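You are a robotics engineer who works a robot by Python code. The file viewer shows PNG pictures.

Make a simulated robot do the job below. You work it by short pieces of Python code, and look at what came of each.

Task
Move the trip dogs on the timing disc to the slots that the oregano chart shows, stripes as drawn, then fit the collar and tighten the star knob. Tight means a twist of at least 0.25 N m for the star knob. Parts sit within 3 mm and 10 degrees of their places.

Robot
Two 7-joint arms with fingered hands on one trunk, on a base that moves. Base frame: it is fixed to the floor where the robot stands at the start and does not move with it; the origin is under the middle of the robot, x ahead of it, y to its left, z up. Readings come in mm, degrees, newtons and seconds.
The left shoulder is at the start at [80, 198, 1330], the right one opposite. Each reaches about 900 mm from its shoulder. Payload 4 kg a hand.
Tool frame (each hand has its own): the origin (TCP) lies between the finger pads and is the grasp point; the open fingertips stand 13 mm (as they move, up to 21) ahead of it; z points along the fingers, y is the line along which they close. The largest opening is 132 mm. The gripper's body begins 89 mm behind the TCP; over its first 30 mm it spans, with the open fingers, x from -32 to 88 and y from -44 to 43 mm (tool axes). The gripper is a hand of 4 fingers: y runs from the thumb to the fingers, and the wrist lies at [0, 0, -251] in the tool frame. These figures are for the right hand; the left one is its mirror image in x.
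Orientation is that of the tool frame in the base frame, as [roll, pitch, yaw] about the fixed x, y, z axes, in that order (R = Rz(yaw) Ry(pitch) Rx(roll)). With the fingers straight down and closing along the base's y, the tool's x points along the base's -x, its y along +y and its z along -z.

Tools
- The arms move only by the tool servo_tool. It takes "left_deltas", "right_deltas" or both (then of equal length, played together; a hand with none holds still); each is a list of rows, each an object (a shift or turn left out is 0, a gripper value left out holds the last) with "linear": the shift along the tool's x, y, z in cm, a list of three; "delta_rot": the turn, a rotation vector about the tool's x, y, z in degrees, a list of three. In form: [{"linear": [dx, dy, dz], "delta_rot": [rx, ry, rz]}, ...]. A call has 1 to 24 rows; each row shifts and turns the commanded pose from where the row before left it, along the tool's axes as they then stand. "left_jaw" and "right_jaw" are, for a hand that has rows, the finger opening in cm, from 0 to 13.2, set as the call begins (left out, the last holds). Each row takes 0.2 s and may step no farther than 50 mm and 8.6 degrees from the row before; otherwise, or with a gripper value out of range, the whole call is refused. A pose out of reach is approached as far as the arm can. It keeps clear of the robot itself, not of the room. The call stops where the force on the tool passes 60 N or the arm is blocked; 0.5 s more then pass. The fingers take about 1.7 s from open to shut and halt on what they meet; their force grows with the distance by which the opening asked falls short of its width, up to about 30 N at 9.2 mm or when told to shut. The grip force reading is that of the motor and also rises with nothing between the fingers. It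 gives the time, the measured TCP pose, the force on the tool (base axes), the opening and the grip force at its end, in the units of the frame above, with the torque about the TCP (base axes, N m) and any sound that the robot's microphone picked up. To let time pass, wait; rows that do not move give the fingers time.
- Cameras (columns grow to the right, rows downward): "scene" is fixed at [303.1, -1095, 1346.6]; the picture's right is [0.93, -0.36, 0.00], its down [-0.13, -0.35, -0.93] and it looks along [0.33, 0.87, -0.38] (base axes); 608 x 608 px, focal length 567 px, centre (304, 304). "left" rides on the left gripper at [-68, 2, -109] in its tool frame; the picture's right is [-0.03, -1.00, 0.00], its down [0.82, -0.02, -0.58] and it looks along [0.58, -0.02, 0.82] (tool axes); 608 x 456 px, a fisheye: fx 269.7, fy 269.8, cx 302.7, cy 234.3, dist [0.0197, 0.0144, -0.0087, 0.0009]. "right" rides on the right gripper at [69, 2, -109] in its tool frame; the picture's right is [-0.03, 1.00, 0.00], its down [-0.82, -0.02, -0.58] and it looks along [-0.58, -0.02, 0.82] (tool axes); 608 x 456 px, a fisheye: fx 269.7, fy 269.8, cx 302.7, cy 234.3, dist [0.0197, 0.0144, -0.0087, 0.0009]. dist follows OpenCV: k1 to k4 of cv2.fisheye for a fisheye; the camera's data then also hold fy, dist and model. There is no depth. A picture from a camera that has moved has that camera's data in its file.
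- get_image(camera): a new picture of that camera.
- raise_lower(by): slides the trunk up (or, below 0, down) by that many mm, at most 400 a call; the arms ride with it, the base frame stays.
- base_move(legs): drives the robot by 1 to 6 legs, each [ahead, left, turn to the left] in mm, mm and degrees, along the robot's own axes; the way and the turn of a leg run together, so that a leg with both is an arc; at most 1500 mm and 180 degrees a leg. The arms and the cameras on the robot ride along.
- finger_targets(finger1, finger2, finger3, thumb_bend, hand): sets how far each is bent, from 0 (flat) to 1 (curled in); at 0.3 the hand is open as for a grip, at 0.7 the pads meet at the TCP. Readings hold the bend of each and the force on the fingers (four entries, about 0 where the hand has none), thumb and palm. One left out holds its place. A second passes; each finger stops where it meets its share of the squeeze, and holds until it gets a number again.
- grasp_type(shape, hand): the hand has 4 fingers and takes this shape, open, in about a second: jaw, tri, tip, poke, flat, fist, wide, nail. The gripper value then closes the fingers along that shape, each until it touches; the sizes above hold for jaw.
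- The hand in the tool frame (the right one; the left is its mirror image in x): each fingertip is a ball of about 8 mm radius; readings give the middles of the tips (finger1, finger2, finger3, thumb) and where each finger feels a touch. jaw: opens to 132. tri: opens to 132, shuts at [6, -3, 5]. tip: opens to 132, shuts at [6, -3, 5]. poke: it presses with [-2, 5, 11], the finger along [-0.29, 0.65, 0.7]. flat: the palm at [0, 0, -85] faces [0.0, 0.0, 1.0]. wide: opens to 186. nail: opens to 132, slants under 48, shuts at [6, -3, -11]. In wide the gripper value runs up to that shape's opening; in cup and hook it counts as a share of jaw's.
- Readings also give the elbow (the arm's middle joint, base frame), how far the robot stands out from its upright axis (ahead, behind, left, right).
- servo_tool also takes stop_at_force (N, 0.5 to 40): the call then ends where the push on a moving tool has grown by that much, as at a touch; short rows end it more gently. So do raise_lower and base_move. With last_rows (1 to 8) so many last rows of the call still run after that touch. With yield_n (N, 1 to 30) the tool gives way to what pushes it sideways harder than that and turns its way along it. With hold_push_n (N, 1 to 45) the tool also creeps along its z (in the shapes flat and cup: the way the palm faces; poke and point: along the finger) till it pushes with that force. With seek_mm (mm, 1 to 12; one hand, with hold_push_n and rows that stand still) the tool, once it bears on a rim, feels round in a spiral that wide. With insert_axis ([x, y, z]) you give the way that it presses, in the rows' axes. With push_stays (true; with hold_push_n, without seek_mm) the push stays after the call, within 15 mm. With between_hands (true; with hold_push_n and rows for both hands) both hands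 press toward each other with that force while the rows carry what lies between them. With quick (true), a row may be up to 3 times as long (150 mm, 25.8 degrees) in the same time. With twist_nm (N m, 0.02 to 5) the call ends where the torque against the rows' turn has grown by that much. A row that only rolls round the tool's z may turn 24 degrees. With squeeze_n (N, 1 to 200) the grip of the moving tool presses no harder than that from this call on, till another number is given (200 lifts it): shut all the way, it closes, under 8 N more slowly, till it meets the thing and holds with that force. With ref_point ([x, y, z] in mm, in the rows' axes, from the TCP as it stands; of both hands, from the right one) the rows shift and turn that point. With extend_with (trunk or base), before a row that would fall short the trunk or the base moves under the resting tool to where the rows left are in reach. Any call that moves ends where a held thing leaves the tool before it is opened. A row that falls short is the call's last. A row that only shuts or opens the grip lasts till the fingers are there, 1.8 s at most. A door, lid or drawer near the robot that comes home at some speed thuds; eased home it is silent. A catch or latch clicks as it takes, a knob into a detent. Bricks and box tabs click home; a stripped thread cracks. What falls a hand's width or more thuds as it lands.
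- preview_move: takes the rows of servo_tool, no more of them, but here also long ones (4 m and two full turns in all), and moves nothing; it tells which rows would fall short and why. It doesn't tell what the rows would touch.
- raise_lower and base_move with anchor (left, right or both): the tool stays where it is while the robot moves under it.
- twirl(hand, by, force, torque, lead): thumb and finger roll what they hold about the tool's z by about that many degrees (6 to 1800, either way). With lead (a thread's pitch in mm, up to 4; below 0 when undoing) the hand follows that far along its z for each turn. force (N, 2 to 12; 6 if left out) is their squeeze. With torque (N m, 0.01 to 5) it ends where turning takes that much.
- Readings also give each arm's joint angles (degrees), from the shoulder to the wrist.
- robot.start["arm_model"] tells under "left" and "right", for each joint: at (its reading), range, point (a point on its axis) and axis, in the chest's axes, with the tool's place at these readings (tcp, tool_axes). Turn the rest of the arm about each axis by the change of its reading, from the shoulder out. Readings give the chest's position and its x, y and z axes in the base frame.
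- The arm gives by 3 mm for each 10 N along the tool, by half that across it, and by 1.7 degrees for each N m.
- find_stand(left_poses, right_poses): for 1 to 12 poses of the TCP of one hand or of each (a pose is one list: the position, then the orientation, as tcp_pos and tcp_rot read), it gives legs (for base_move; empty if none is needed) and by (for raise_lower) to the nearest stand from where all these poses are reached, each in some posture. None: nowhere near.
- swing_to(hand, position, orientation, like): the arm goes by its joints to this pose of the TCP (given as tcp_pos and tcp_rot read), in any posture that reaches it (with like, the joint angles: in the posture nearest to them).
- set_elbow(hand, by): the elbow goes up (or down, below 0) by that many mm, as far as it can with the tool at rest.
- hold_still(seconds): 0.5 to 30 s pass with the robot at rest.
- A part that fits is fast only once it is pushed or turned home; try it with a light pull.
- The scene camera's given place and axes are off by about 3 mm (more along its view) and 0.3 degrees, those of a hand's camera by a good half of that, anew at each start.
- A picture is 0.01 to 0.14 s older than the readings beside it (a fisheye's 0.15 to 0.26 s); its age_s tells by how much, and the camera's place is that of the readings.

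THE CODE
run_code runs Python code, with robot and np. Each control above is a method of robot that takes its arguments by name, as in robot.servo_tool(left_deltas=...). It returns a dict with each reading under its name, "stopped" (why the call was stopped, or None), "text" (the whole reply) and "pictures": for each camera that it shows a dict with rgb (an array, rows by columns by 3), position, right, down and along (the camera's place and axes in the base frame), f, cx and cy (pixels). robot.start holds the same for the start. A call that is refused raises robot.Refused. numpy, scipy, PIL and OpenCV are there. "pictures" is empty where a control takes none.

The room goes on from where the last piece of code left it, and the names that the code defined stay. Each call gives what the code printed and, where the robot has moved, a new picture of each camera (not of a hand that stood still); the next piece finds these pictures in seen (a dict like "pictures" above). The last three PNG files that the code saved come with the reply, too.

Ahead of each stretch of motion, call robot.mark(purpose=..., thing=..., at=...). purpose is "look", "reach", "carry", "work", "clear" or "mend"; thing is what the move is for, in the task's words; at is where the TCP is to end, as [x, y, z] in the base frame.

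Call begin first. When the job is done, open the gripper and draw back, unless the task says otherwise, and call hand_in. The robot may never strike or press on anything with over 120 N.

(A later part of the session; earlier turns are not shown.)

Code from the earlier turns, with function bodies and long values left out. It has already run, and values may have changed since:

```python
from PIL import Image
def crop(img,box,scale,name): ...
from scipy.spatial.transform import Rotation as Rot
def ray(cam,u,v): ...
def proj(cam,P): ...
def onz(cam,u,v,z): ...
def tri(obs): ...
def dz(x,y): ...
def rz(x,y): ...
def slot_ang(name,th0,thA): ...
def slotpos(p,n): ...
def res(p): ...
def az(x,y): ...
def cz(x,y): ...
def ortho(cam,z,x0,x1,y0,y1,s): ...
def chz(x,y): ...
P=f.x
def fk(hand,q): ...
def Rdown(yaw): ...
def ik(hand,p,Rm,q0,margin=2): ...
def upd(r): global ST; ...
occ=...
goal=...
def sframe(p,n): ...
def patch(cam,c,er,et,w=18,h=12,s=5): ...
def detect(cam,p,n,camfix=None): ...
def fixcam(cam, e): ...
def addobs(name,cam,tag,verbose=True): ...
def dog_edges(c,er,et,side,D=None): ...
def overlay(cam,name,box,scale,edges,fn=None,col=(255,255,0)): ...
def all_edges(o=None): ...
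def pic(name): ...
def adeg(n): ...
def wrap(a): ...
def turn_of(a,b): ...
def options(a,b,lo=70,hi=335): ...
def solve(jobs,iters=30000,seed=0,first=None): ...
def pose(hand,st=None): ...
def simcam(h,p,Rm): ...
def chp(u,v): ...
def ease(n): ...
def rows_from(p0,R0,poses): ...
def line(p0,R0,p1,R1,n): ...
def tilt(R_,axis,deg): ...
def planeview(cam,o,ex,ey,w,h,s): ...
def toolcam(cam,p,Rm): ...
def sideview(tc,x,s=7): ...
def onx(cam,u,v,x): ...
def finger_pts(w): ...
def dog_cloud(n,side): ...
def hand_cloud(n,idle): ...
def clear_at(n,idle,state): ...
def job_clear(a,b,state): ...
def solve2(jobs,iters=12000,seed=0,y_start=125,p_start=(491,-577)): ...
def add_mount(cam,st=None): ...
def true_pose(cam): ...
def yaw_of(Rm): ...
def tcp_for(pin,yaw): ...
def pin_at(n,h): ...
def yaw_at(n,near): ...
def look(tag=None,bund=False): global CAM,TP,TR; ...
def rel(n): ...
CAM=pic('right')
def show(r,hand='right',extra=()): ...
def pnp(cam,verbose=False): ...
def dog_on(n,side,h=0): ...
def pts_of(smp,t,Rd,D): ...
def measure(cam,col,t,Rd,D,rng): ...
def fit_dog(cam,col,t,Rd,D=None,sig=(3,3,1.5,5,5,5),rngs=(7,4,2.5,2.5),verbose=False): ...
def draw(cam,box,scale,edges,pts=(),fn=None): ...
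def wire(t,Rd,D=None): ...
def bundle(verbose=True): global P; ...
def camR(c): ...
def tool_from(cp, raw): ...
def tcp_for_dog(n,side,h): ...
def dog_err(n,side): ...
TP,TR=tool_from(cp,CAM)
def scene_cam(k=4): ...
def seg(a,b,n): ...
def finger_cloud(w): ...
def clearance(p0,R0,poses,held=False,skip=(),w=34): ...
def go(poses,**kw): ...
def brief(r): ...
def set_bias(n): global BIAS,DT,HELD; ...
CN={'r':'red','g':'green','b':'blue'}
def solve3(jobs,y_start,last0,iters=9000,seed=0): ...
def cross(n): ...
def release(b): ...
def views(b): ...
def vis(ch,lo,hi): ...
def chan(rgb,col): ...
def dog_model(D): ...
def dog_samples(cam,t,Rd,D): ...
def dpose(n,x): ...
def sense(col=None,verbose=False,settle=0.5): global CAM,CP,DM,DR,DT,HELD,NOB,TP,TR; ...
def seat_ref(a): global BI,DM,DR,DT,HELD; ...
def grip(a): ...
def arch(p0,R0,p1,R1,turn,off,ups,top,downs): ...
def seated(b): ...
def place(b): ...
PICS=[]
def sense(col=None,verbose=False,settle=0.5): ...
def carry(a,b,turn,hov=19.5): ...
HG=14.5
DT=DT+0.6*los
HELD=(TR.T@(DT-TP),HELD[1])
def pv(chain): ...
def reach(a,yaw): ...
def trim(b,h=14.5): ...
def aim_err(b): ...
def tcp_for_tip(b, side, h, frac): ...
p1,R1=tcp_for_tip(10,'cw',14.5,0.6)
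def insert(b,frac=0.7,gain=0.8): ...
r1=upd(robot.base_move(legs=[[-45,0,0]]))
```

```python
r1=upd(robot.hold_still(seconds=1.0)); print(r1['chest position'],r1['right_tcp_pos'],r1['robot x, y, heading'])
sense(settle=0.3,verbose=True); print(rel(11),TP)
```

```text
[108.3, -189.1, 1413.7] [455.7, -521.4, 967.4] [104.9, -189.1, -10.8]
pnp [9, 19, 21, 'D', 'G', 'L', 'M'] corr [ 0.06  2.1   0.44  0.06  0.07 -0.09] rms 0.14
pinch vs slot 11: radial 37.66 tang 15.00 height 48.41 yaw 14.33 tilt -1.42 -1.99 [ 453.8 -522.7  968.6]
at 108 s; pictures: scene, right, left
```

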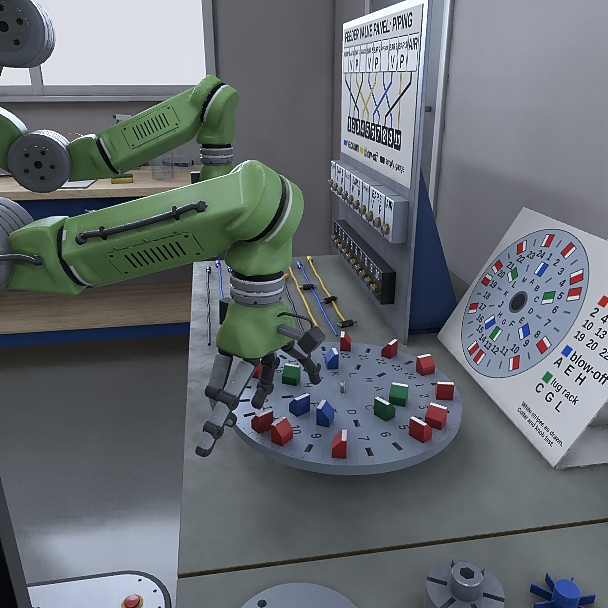

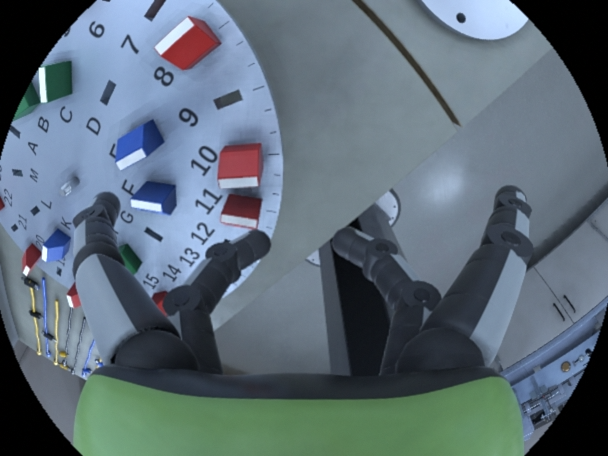

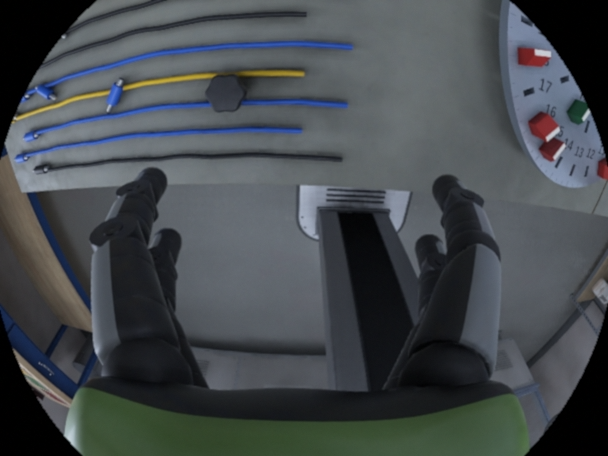

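```python
def carry(a,b,turn,hov=19.5):
    col=occ[a][0]; side=goal[b][1]; assert goal[b][0]==col and b not in occ
    p1,R1=tcp_for_dog(b,side,hov); y=yaw_of(R1)-yaw_of(TR); assert abs(wrap(y-turn))<15; turn=turn+wrap(y-turn)
    c0=clearance(TP,TR,[(TP,TR)],True,skip=(a,))[0]; need=min(4,c0-0.3)
    for ups,top,downs in (((7,19),25,(21,hov)),((7,20,34),38,(27,21,hov)),((8,26,43),50,(35,25,20.5,hov)),((8,26,43),50,(34,23,hov))):
        poses=arch(TP,TR,p1,R1,turn,HELD[0],ups,top,downs); cl=clearance(TP,TR,poses,True,skip=(a,))
        if cl[0]>need and cl[1]>9 and len(poses)<=24: break
    pe=tcp_for_dog(b,side,0); ce=clearance(*pe,[pe],True,skip=(a,))[0]
    print('carry',a,b,'rows',len(poses),'top',top,'clear',cl,'at end',ce); assert cl[0]>min(2,need) and cl[1]>5 and ce>0.5
    robot.mark(purpose='carry',thing='%s trip dog from slot %s to slot %s'%(CN[col],a,b),at=pe[0].tolist())
    k=min(2,24-len(poses)); r=go(poses+[poses[-1]]*k); brief(r); del occ[a]
    if k<2 and r['stopped'] is None: upd(robot.hold_still(seconds=0.5))
    sense(col); print(' ',NOB,'picture-reading',TP-true_pose(CAM)[0],'held',HELD[0],end=' '); dog_err(b,side); assert r['stopped'] is None and min(r['right_finger forces'][1:3])>3
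    t,Rd=dog_on(b,side); assert NOB>=3 and np.linalg.norm((DT-t)[:2])<4 and DT[2]-t[2]>13
reach(11,288.5); grip(11); carry(11,13,-30); v1=views(13)
Image.fromarray(v1).save('a.png')
```

```text
reach 11 rows 6 turn -14 clear (3.2, 99.0)
  t 109.5 None F [0.3, 0.4, -0.6] fingers [0.0, 0.0] [[23.7, 6.1], [-24.9, 5.5]] j [5.8, -29.4, 64.5, 67.7, 133.4, 129.2, -81.5]
  pinch vs slot 11: radial -2.00 tang 0.93 height 14.54 yaw -0.28 tilt -0.20 0.03 6
  t 110.4 None F [-0.4, -0.1, 1.8] fingers [6.7, 6.4] [[18.3, 8.2], [-15.9, 8.3]] j [5.9, -29.4, 64.6, 67.7, 133.4, 129.2, -81.6]
  bias [-0.2 -1.  -2.2] [ 1.3  0.6 -0.4] dog vs slot 11 base [-0.44  0.1   0.  ] tongue [ -0.44   0.09 -10.  ] rot [-0.04 -0.03 -0.41]
carry 11 13 rows 9 top 25 clear (3.7, 16.6) at end 3.9
  t 112.7 None F [0.6, -0.5, -0.7] fingers [6.3, 6.2] [[18.0, 8.0], [-16.8, 9.3]] j [-6.0, -34.8, 63.1, 78.6, 129.3, 135.7, -44.6]
  6 picture-reading [0.4 1.2 1.8] held [-18.1   0.4  20.7] dog vs slot 13 base [ 0.82  0.63 17.94] tongue [1.05 0.63 7.94] rot [ 0.04 -1.31  0.17]
at 113 s; pictures: scene, right, a.png
```

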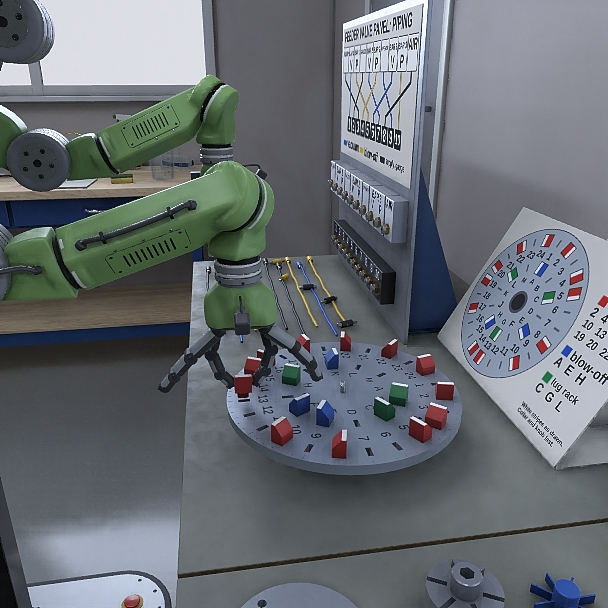

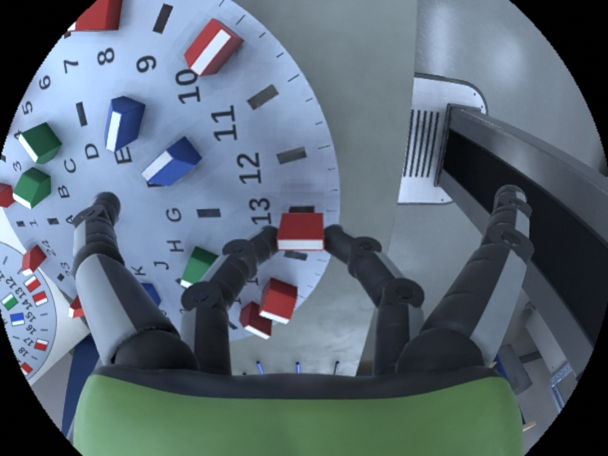

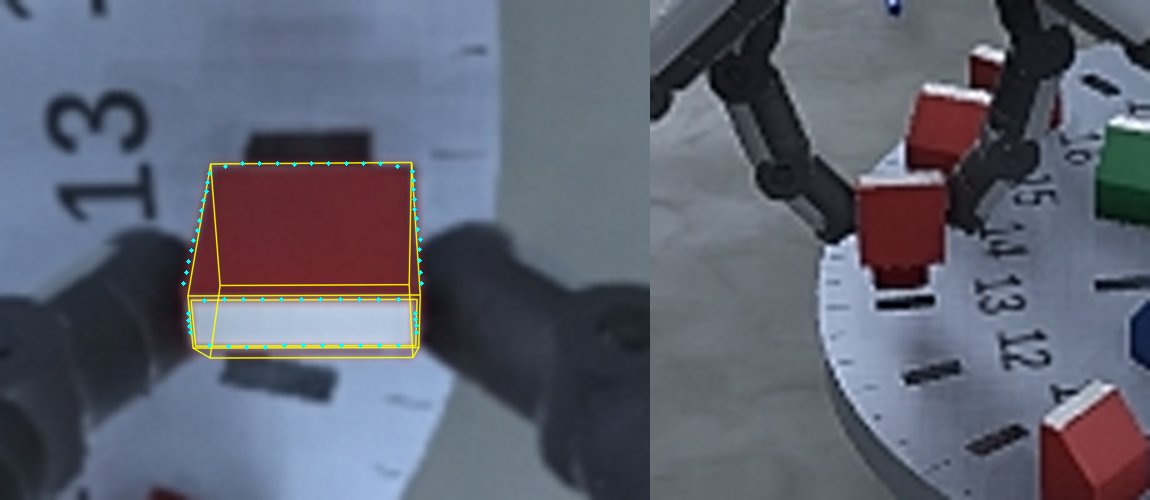

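```python
place(13)
reach(15,228.5); grip(15); carry(15,14,15); v1=views(14); place(14)
reach('H',228.5); grip('H'); carry('H','G',-150); v2=views('G')
Image.fromarray(np.vstack([v1,v2])).save('a.png')
```

```text
t 114.6 stopped in row 5 (right hand): the force on the tool changed by as much as was asked; the commanded pose now lies on the row's line, as far along as the tool got F [1.0, -0.4, 1.1] fingers [6.6, 6.8] [[18.0, 8.0], [-17.3, 8.6]] j [-6.2, -33.7, 59.1, 79.7, 132.2, 131.0, -41.3]
dog vs slot 13 base [-0.25 -0.07  0.77] tongue [-0.32 -0.14 -9.23] rot [-0.38  0.42 -0.15]
  t 115.6 None F [-0.6, -0.5, -0.4] fingers [0.0, 0.0] [[24.6, 5.1], [-23.1, 6.7]] j [-6.3, -33.7, 59.0, 79.6, 132.2, 131.0, -41.2]
reach 15 rows 10 turn -30 clear (3.3, 99.0)
  t 117.9 None F [0.4, 0.0, 0.5] fingers [0.1, 0.1] [[24.6, 5.1], [-24.0, 5.5]] j [-18.4, -22.9, 49.8, 80.1, 128.9, 136.2, -2.0]
  pinch vs slot 15: radial 0.91 tang 0.60 height 15.87 yaw -0.23 tilt -0.17 -0.05 5
  t 118.8 None F [0.5, -0.2, 2.4] fingers [6.2, 6.4] [[17.4, 8.7], [-18.1, 8.5]] j [-18.3, -23.0, 50.0, 80.3, 128.9, 136.3, -2.1]
  bias [ 0.1  1.9 -3. ] [-1.2  0.  -0.2] dog vs slot 15 base [-0.57  0.3   0.01] tongue [-0.57  0.28 -9.99] rot [-0.08 -0.01  0.04]
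carry 15 14 rows 7 top 25 clear (6.3, 16.6) at end 6.3
  t 120.7 None F [-0.8, 1.1, -0.2] fingers [6.2, 6.2] [[17.4, 8.7], [-18.1, 8.5]] j [-12.4, -30.7, 58.4, 80.9, 127.0, 139.3, -25.1]
  6 picture-reading [0.8 0.8 0.1] held [-18.4  -0.7  22. ] dog vs slot 14 base [-0.38 -0.36 17.88] tongue [-0.48 -0.41  7.88] rot [-0.26  0.59 -0.31]
  t 122.1 None F [-0.8, -0.8, 3.2] fingers [7.0, 6.6] [[17.4, 8.7], [-18.1, 8.5]] j [-12.4, -29.2, 54.0, 81.6, 130.4, 134.4, -22.1]
dog vs slot 14 base [ 0.81  0.27 -0.24] tongue [  0.93   0.26 -10.24] rot [-0.06 -0.69 -0.34]
  t 123.1 None F [0.1, 0.6, -0.1] fingers [0.0, 0.1] [[25.2, 6.4], [-24.1, 6.7]] j [-12.5, -29.1, 53.9, 81.5, 130.5, 134.2, -21.9]
reach H rows 8 turn -15 clear (4.7, 99.0)
  t 125.1 None F [1.0, 0.6, 0.6] fingers [0.0, 0.0] [[25.2, 6.4], [-24.1, 6.7]] j [-11.2, -12.9, 46.9, 71.7, 130.6, 133.7, -7.5]
  pinch vs slot H: radial -0.85 tang -0.60 height 13.39 yaw -0.12 tilt 0.00 -0.02 6
  t 125.9 None F [-0.4, -0.9, 4.3] fingers [6.1, 6.2] [[18.5, 8.9], [-17.9, 8.4]] j [-11.2, -13.0, 47.1, 71.9, 130.5, 133.9, -7.7]
  bias [-0.1  1.2 -2.1] [-1.2  0.4  0.3] dog vs slot H base [0.08 0.8  0.  ] tongue [  0.08   0.8  -10.  ] rot [-0.03 -0.01 -0.01]
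carry H G rows 21 top 25 clear (18.0, 19.6) at end 4.7
  t 130.6 None F [-0.1, 0.2, -0.2] fingers [5.7, 5.7] [[18.9, 9.7], [-17.9, 8.4]] j [-10.7, -0.6, 23.0, 92.6, 114.2, 154.3, 125.6]
  8 picture-reading [-1.5 -0.5  0.1] held [-18.1   0.4  20.9] dog vs slot G base [ 0.55 -1.06 18.7 ] tongue [ 0.84 -1.16  8.7 ] rot [-0.63 -1.63  1.3 ]
at 131 s; pictures: scene, right, a.png
```

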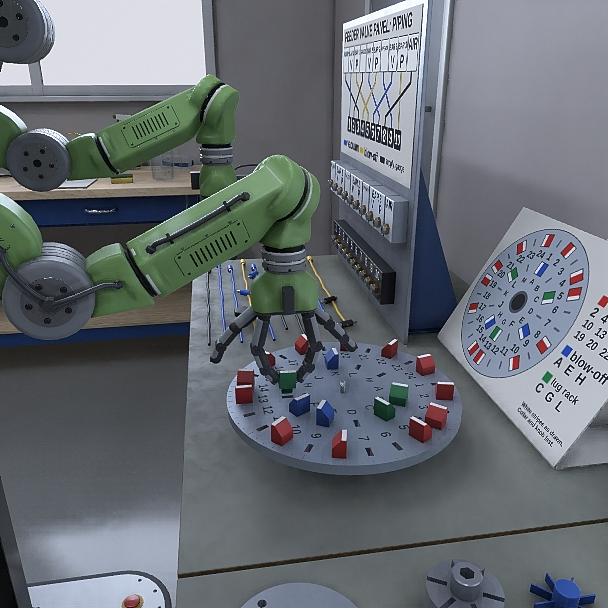

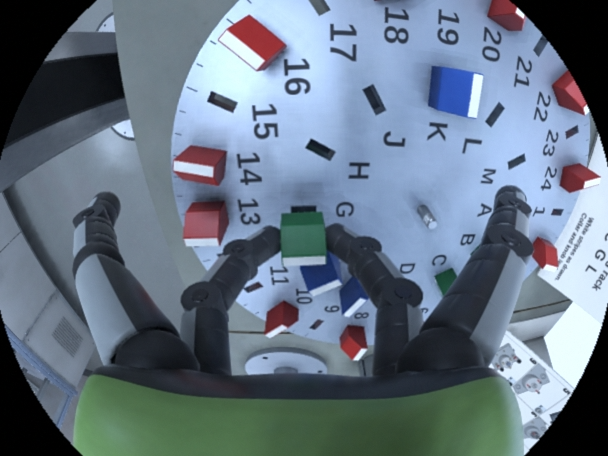

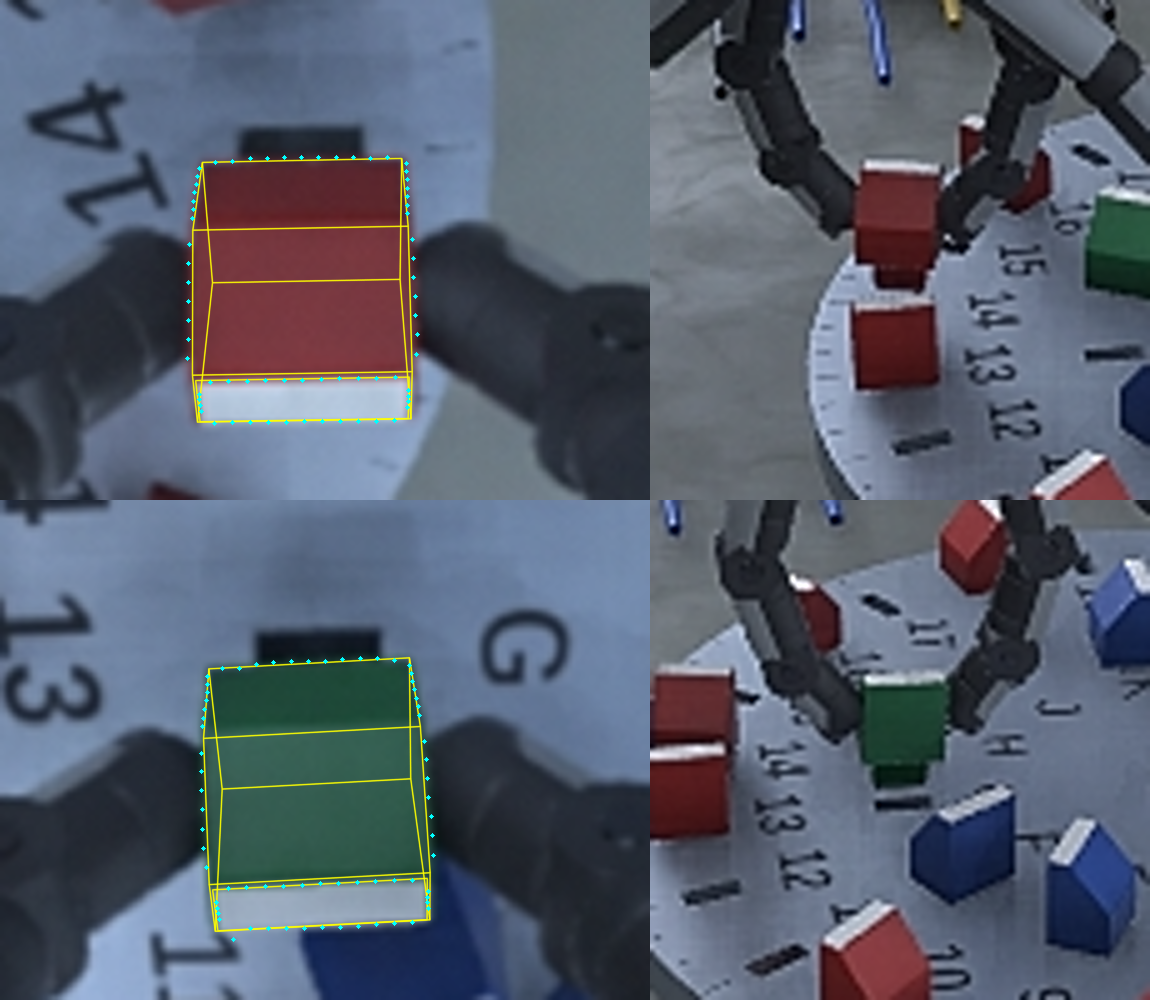

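```python
place('G')
reach('F',108.5); grip('F'); carry('F','H',120); v1=views('H')
Image.fromarray(v1).save('a.png')
```

```text
t 132.4 stopped in row 5 (right hand): the force on the tool changed by as much as was asked; the commanded pose now lies on the row's line, as far along as the tool got F [0.2, -0.2, 1.5] fingers [6.2, 5.8] [[18.9, 9.7], [-17.9, 8.4]] j [-11.0, 0.5, 17.3, 95.1, 120.3, 146.4, 133.6]
dog vs slot G base [ 0.44 -0.19  0.16] tongue [ 0.45 -0.2  -9.84] rot [-0.07 -0.08 -0.73]
  t 133.5 None F [0.1, 0.6, 0.9] fingers [0.0, 0.1] [[24.6, 4.3], [-23.7, 5.6]] j [-10.9, 0.5, 17.2, 95.1, 120.4, 146.3, 133.6]
reach F rows 10 turn 31 clear (2.2, 99.0)
  t 135.8 None F [0.0, -0.2, -0.5] fingers [0.1, 0.0] [[25.8, 4.4], [-24.8, 5.1]] j [-4.1, -2.9, 23.8, 89.7, 123.4, 143.2, 98.0]
  pinch vs slot F: radial -0.66 tang 0.91 height 15.97 yaw 0.12 tilt 0.24 -0.25 12
  t 136.8 None F [-0.6, 0.3, 4.8] fingers [6.4, 7.1] [[17.0, 7.7], [-18.3, 8.9]] j [-4.1, -3.0, 24.0, 89.8, 123.1, 143.3, 97.9]
  bias [-0.   1.6 -2.9] [-1.8  0.2  0.2] dog vs slot F base [-0.59  0.21  0.01] tongue [-0.59  0.2  -9.99] rot [-0.03 -0.01  0.32]
carry F H rows 20 top 50 clear (19.1, 10.5) at end 19.0
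  t 141.3 None F [-0.4, -0.6, -0.3] fingers [5.9, 6.0] [[18.4, 9.7], [-18.3, 8.9]] j [-10.9, -15.3, 51.6, 69.6, 130.7, 134.2, -8.0]
  8 picture-reading [-0.  -0.2  0.4] held [-18.2  -0.5  22.9] dog vs slot H base [-0.52 -1.62 16.25] tongue [-0.39 -1.76  6.26] rot [-0.79 -0.75 -0.13]
at 141 s; pictures: scene, right, a.png
```

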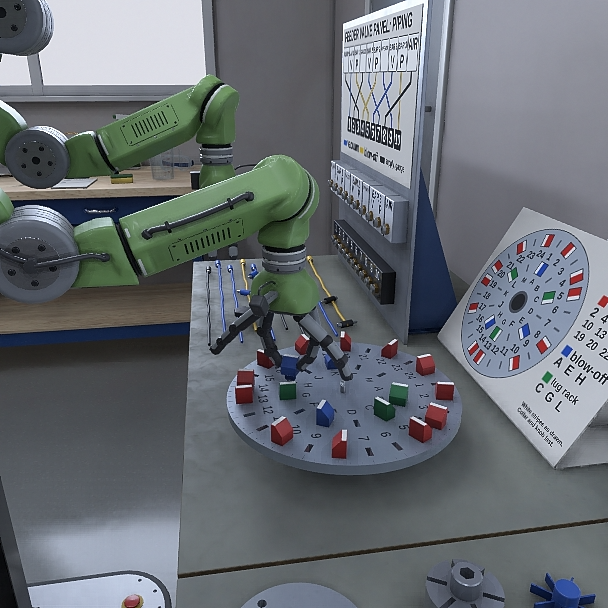

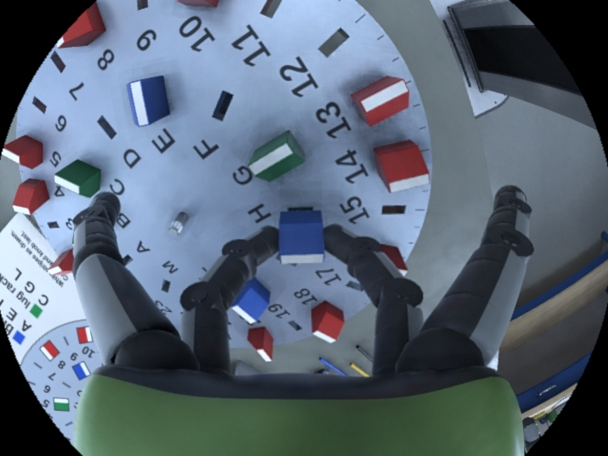

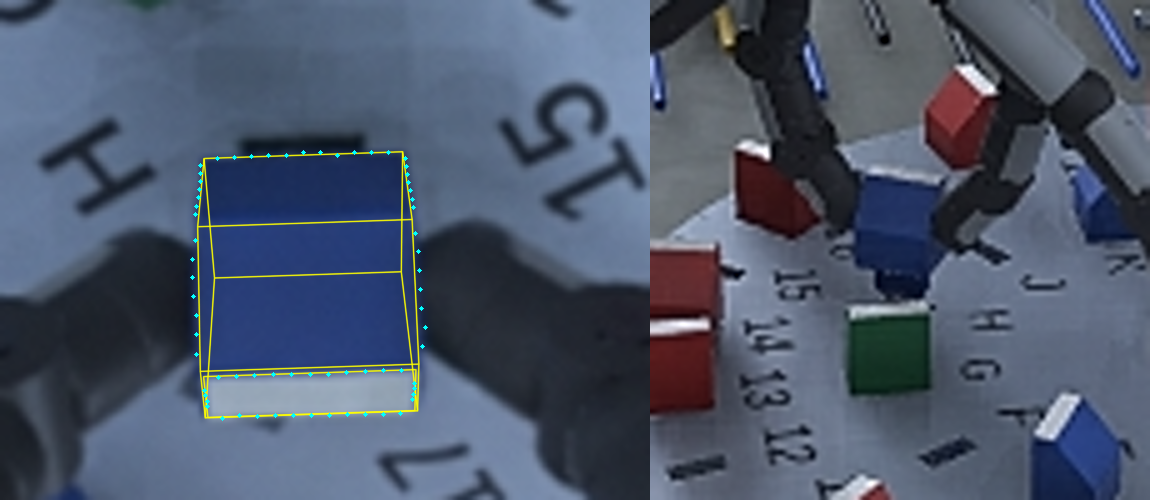

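```python
place('H')
reach(16,213.5); grip(16); carry(16,17,-15); v1=views(17); place(17)
reach(18,183.5); grip(18); carry(18,19,-15); v2=views(19)
Image.fromarray(np.vstack([v1,v2])).save('a.png')
pv([('K',168.5,(48,14,66)),('A',258.5,(66,14,48)),('B',228.5,(48,14,66)),('L',318.5,(66,14,48))])
```

```text
t 143.6 None F [-0.4, -0.1, 4.8] fingers [6.3, 6.6] [[18.4, 9.7], [-18.3, 8.9]] j [-10.3, -13.8, 47.7, 70.0, 134.9, 129.7, -5.3]
dog vs slot H base [-0.18  0.86 -0.67] tongue [ -0.12   0.68 -10.67] rot [-1.01 -0.29  0.09]
  t 144.6 None F [0.9, -0.9, 0.4] fingers [0.0, 0.0] [[24.0, 5.4], [-24.1, 4.8]] j [-10.4, -13.8, 47.6, 69.9, 135.0, 129.6, -5.2]
reach 16 rows 8 turn -15 clear (4.0, 99.0)
  t 146.7 None F [0.7, 0.2, 0.6] fingers [0.1, 0.0] [[23.7, 4.8], [-24.1, 4.8]] j [-22.0, -14.0, 43.5, 76.3, 130.3, 134.4, 17.3]
  pinch vs slot 16: radial 0.55 tang 0.38 height 11.63 yaw 0.46 tilt -0.28 0.16 5
  t 147.6 None F [-0.2, -0.6, 3.9] fingers [6.7, 6.8] [[18.2, 8.1], [-16.9, 9.1]] j [-21.9, -14.2, 43.6, 76.6, 130.3, 134.3, 17.2]
  bias [-0.1 -1.6 -3.7] [ 2.1  0.3 -0.1] dog vs slot 16 base [0.25 0.01 0.  ] tongue [  0.25  -0.   -10.  ] rot [-0.07 -0.01  0.02]
carry 16 17 rows 7 top 25 clear (6.5, 17.7) at end 5.4
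  t 150.2 None F [0.7, 0.0, -0.2] fingers [6.0, 5.9] [[18.6, 8.8], [-18.1, 9.1]] j [-23.9, -6.1, 41.6, 72.7, 126.9, 138.7, 31.2]
  5 picture-reading [ 0.7  0.7 -0.8] held [-17.8   0.4  19. ] dog vs slot 17 base [-0.4   1.57 18.35] tongue [-0.23  1.69  8.35] rot [ 0.67 -0.98  0.39]
  t 151.7 None F [0.1, -0.6, 2.7] fingers [6.3, 6.2] [[18.6, 8.8], [-17.3, 8.9]] j [-24.4, -5.2, 37.5, 73.6, 130.3, 133.0, 35.5]
dog vs slot 17 base [ 0.14 -0.09  0.27] tongue [ 0.14 -0.18 -9.73] rot [-0.53  0.01 -0.06]
  t 152.9 None F [-0.6, -0.2, 0.1] fingers [0.0, 0.1] [[23.8, 6.1], [-23.6, 6.8]] j [-24.4, -5.2, 37.4, 73.5, 130.4, 133.0, 35.6]
reach 18 rows 8 turn -15 clear (3.3, 99.0)
  t 154.9 None F [0.1, -0.3, 0.1] fingers [0.0, 0.0] [[23.8, 6.1], [-25.5, 4.5]] j [-24.5, 6.0, 30.5, 67.7, 131.9, 131.7, 52.3]
  pinch vs slot 18: radial -0.67 tang -1.41 height 14.36 yaw -0.34 tilt 0.09 0.36 6
  t 155.8 None F [0.9, -0.2, 2.3] fingers [6.6, 6.3] [[17.4, 8.0], [-18.2, 8.6]] j [-24.5, 6.0, 30.6, 67.8, 131.8, 131.7, 52.2]
  bias [ 0.1  1.7 -3.5] [-2.5 -0.   0.1] dog vs slot 18 base [0.45 0.48 0.  ] tongue [  0.45   0.48 -10.  ] rot [ 0.   -0.   -0.24]
carry 18 19 rows 7 top 25 clear (3.7, 16.9) at end 5.3
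  t 157.7 None F [0.8, -0.3, 0.1] fingers [6.2, 6.3] [[17.4, 8.0], [-18.2, 8.6]] j [-23.6, 15.1, 26.5, 63.1, 131.8, 132.0, 66.0]
  7 picture-reading [-0.6  0.   0.6] held [-17.2  -0.6  21.5] dog vs slot 19 base [ 0.37 -0.99 17.07] tongue [ 0.39 -1.26  7.07] rot [-1.5  -0.12  0.93]
every row is in reach
at 158 s; pictures: scene, right, a.png
```

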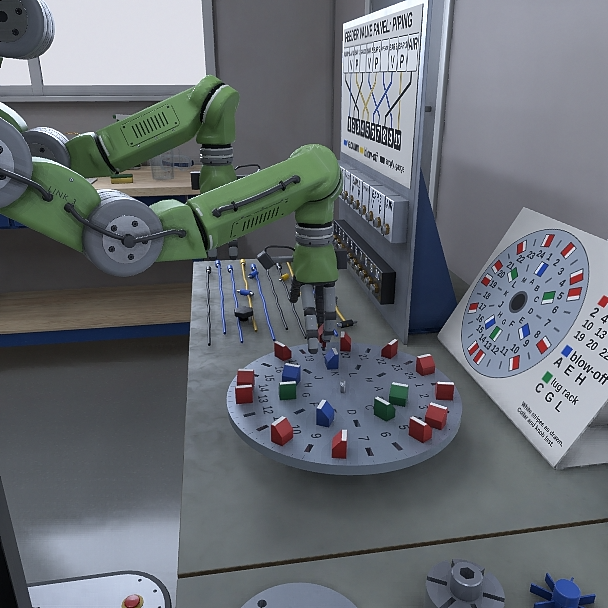

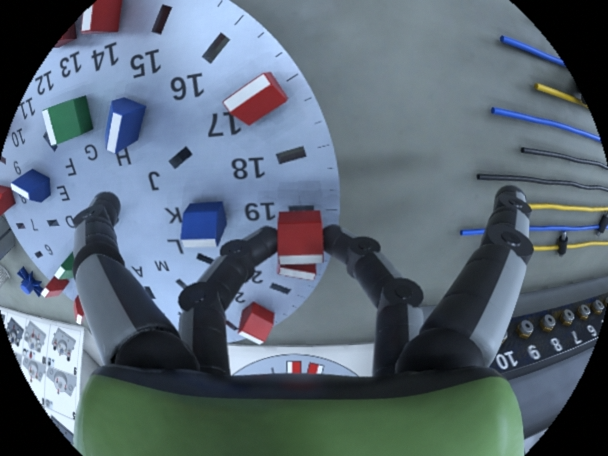

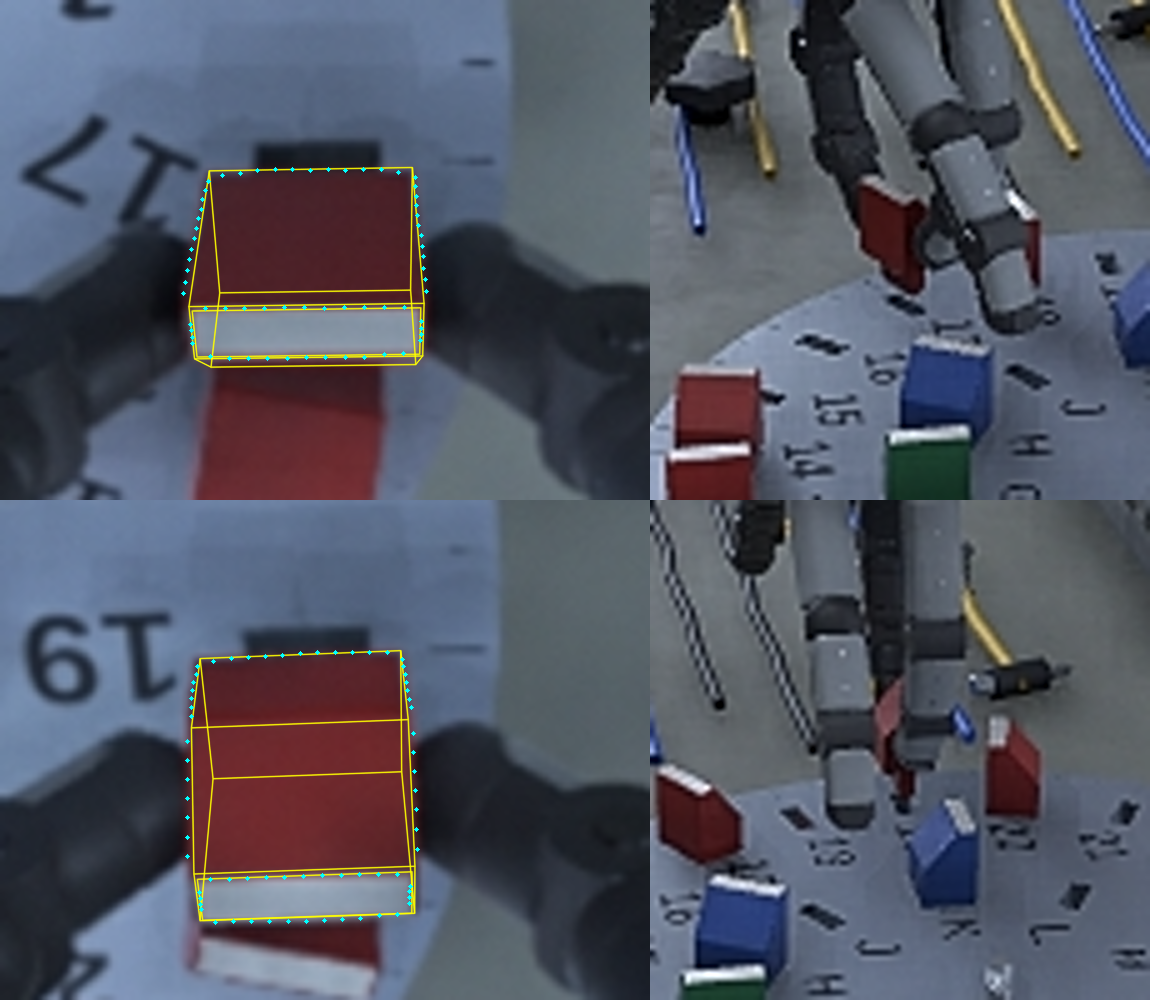

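```python
place(19)
reach('K',168.5); grip('K'); carry('K','A',90); v1=views('A')
Image.fromarray(v1).save('a.png')
```

```text
t 159.1 None F [0.2, -0.7, 1.2] fingers [6.6, 6.7] [[17.4, 8.0], [-18.2, 8.6]] j [-24.0, 15.2, 23.7, 63.6, 134.5, 126.9, 70.0]
dog vs slot 19 base [ 0.1   0.07 -0.7 ] tongue [  0.1   -0.18 -10.7 ] rot [-1.45  0.01 -0.59]
  t 160.1 None F [0.7, 0.4, -1.0] fingers [0.1, 0.0] [[24.6, 6.4], [-23.9, 6.2]] j [-24.0, 15.4, 23.5, 63.4, 134.7, 126.6, 70.2]
reach K rows 8 turn 1 clear (3.3, 99.0)
  t 162.2 None F [1.1, 0.1, -0.3] fingers [0.1, 0.0] [[24.6, 6.4], [-24.9, 4.6]] j [-16.3, 9.7, 27.3, 66.9, 133.0, 130.5, 59.7]
  pinch vs slot K: radial -1.62 tang 0.03 height 14.47 yaw -0.09 tilt -0.26 0.06 12
  t 163.3 None F [-0.1, -0.3, 5.3] fingers [6.5, 6.6] [[18.2, 7.7], [-16.6, 8.2]] j [-16.3, 9.6, 27.4, 67.1, 133.0, 130.5, 59.7]
  bias [ 0.1  1.3 -2.2] [-0.7 -0.2 -0.1] dog vs slot K base [0.49 0.25 0.  ] tongue [  0.49   0.24 -10.  ] rot [-0.05 -0.   -0.1 ]
carry K A rows 16 top 25 clear (6.5, 18.8) at end 18.8
  t 167.0 None F [0.2, 0.1, -0.3] fingers [5.8, 5.8] [[18.4, 9.7], [-17.0, 8.8]] j [-3.2, 28.6, 27.0, 39.9, 140.5, 117.9, -36.1]
  7 picture-reading [0.5 1.  0.7] held [-18.1   0.2  22.7] dog vs slot A base [-0.22 -1.16 16.95] tongue [-0.24 -1.12  6.95] rot [ 0.22  0.13 -0.07]
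at 167 s; pictures: scene, right, a.png
```

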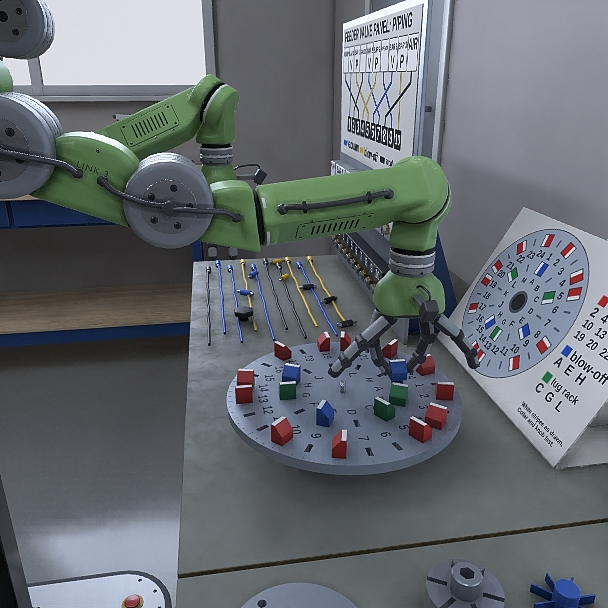

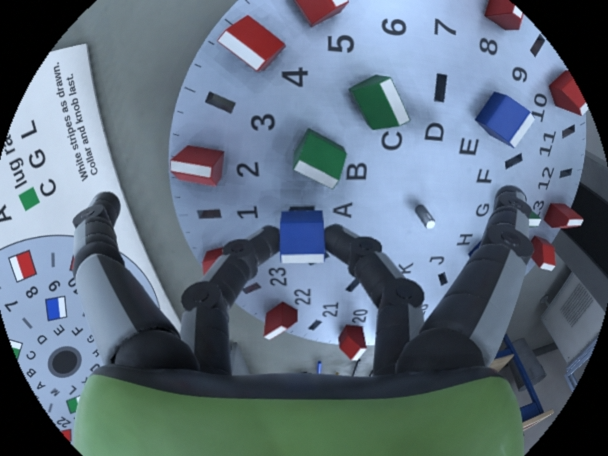

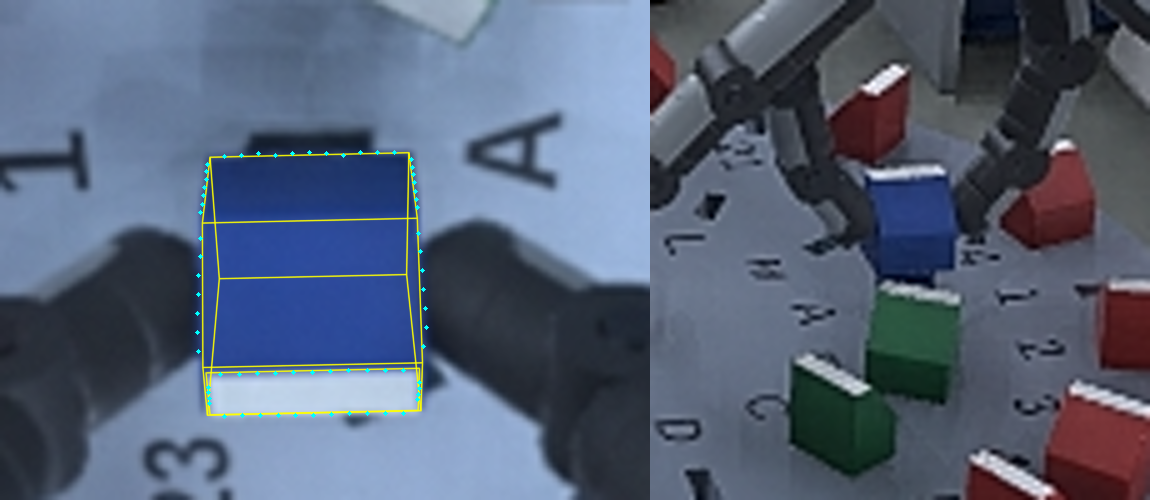

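```python
place('A')
reach('B',228.5); grip('B'); carry('B','L',90); v1=views('L')
Image.fromarray(v1).save('a.png')
```

```text
t 168.4 None F [-0.2, -1.1, 4.0] fingers [6.6, 6.5] [[18.4, 9.7], [-17.0, 8.8]] j [-3.3, 30.1, 23.6, 39.0, 142.8, 113.7, -33.6]
dog vs slot A base [ 0.71  0.7  -0.16] tongue [  0.81   0.69 -10.16] rot [-0.06 -0.6  -0.21]
  t 169.4 None F [-0.4, 0.4, 0.8] fingers [0.1, 0.0] [[23.7, 6.4], [-24.3, 6.1]] j [-3.4, 30.0, 23.4, 39.0, 142.9, 113.5, -33.5]
reach B rows 10 turn -30 clear (4.1, 99.0)
  t 171.7 None F [-0.2, 0.2, -0.3] fingers [0.0, 0.1] [[23.7, 6.4], [-24.3, 6.1]] j [0.7, 23.4, 25.9, 47.0, 139.5, 118.9, -10.3]
  pinch vs slot B: radial 0.78 tang -0.44 height 17.10 yaw -0.16 tilt -0.05 0.38 8
  t 172.7 None F [-1.6, -0.4, 4.9] fingers [6.6, 6.0] [[18.0, 9.1], [-17.5, 8.5]] j [0.7, 23.3, 26.1, 47.2, 139.5, 119.1, -10.5]
  bias [-0.1  1.3 -2.2] [-1.   0.3  0.3] dog vs slot B base [0.49 0.36 0.  ] tongue [  0.49   0.36 -10.  ] rot [-0.04 -0.01  0.1 ]
carry B L rows 19 top 50 clear (17.6, 10.6) at end 19.8
  t 177.0 None F [-1.1, -0.6, 0.0] fingers [5.6, 5.6] [[18.0, 9.1], [-17.5, 8.5]] j [-12.2, 21.6, 36.1, 37.4, 141.1, 116.5, -86.3]
  5 picture-reading [-0.3  1.9  0.6] held [-19.2   0.3  24.7] dog vs slot L base [ 0.31  0.96 14.84] tongue [0.38 0.74 4.84] rot [-1.28 -0.41  1.4 ]
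at 177 s; pictures: scene, right, a.png
```

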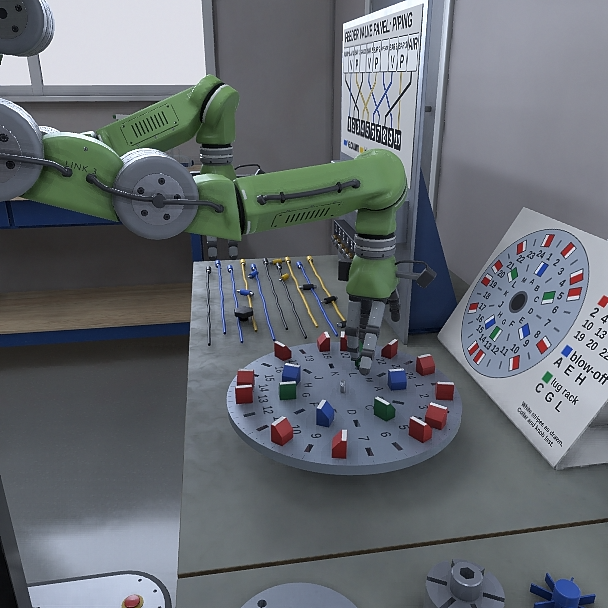

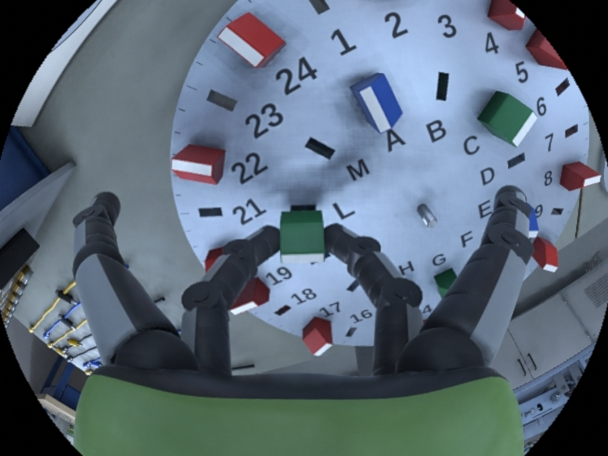

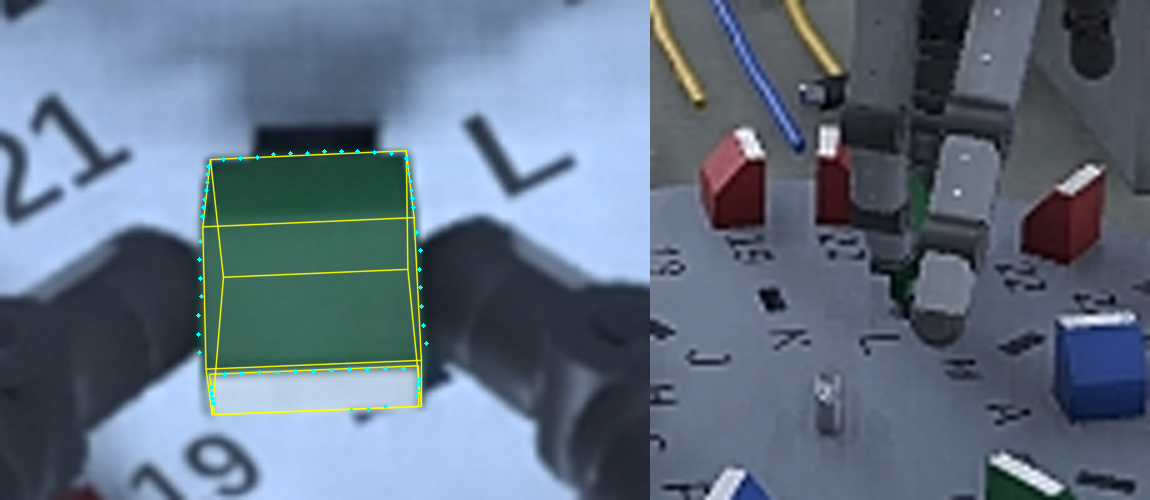

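```python
place('L'); print(occ==goal,len(PICS))
sc_=scene_cam(8)
crop(sc_['rgb'],(0,100,240,240),6,'a.png')
crop(sc_['rgb'],(180,240,450,360),5.5,'b.png')
crop(sc_['rgb'],(420,380,608,608),5,'c.png')
```

```text
t 179.0 None F [0.1, 1.1, 4.1] fingers [5.9, 6.3] [[18.0, 9.1], [-18.3, 8.5]] j [-11.8, 24.2, 32.1, 35.7, 143.2, 113.5, -84.0]
dog vs slot L base [-0.58  0.25 -0.77] tongue [ -0.62   0.09 -10.76] rot [-0.88  0.24 -0.78]
  t 180.0 None F [0.5, 0.1, -0.6] fingers [0.0, 0.0] [[24.7, 6.0], [-24.5, 6.3]] j [-11.8, 24.1, 32.1, 35.7, 143.2, 113.3, -83.9]
True 34
at 180 s; pictures: scene, right, a.png, b.png, c.png
```

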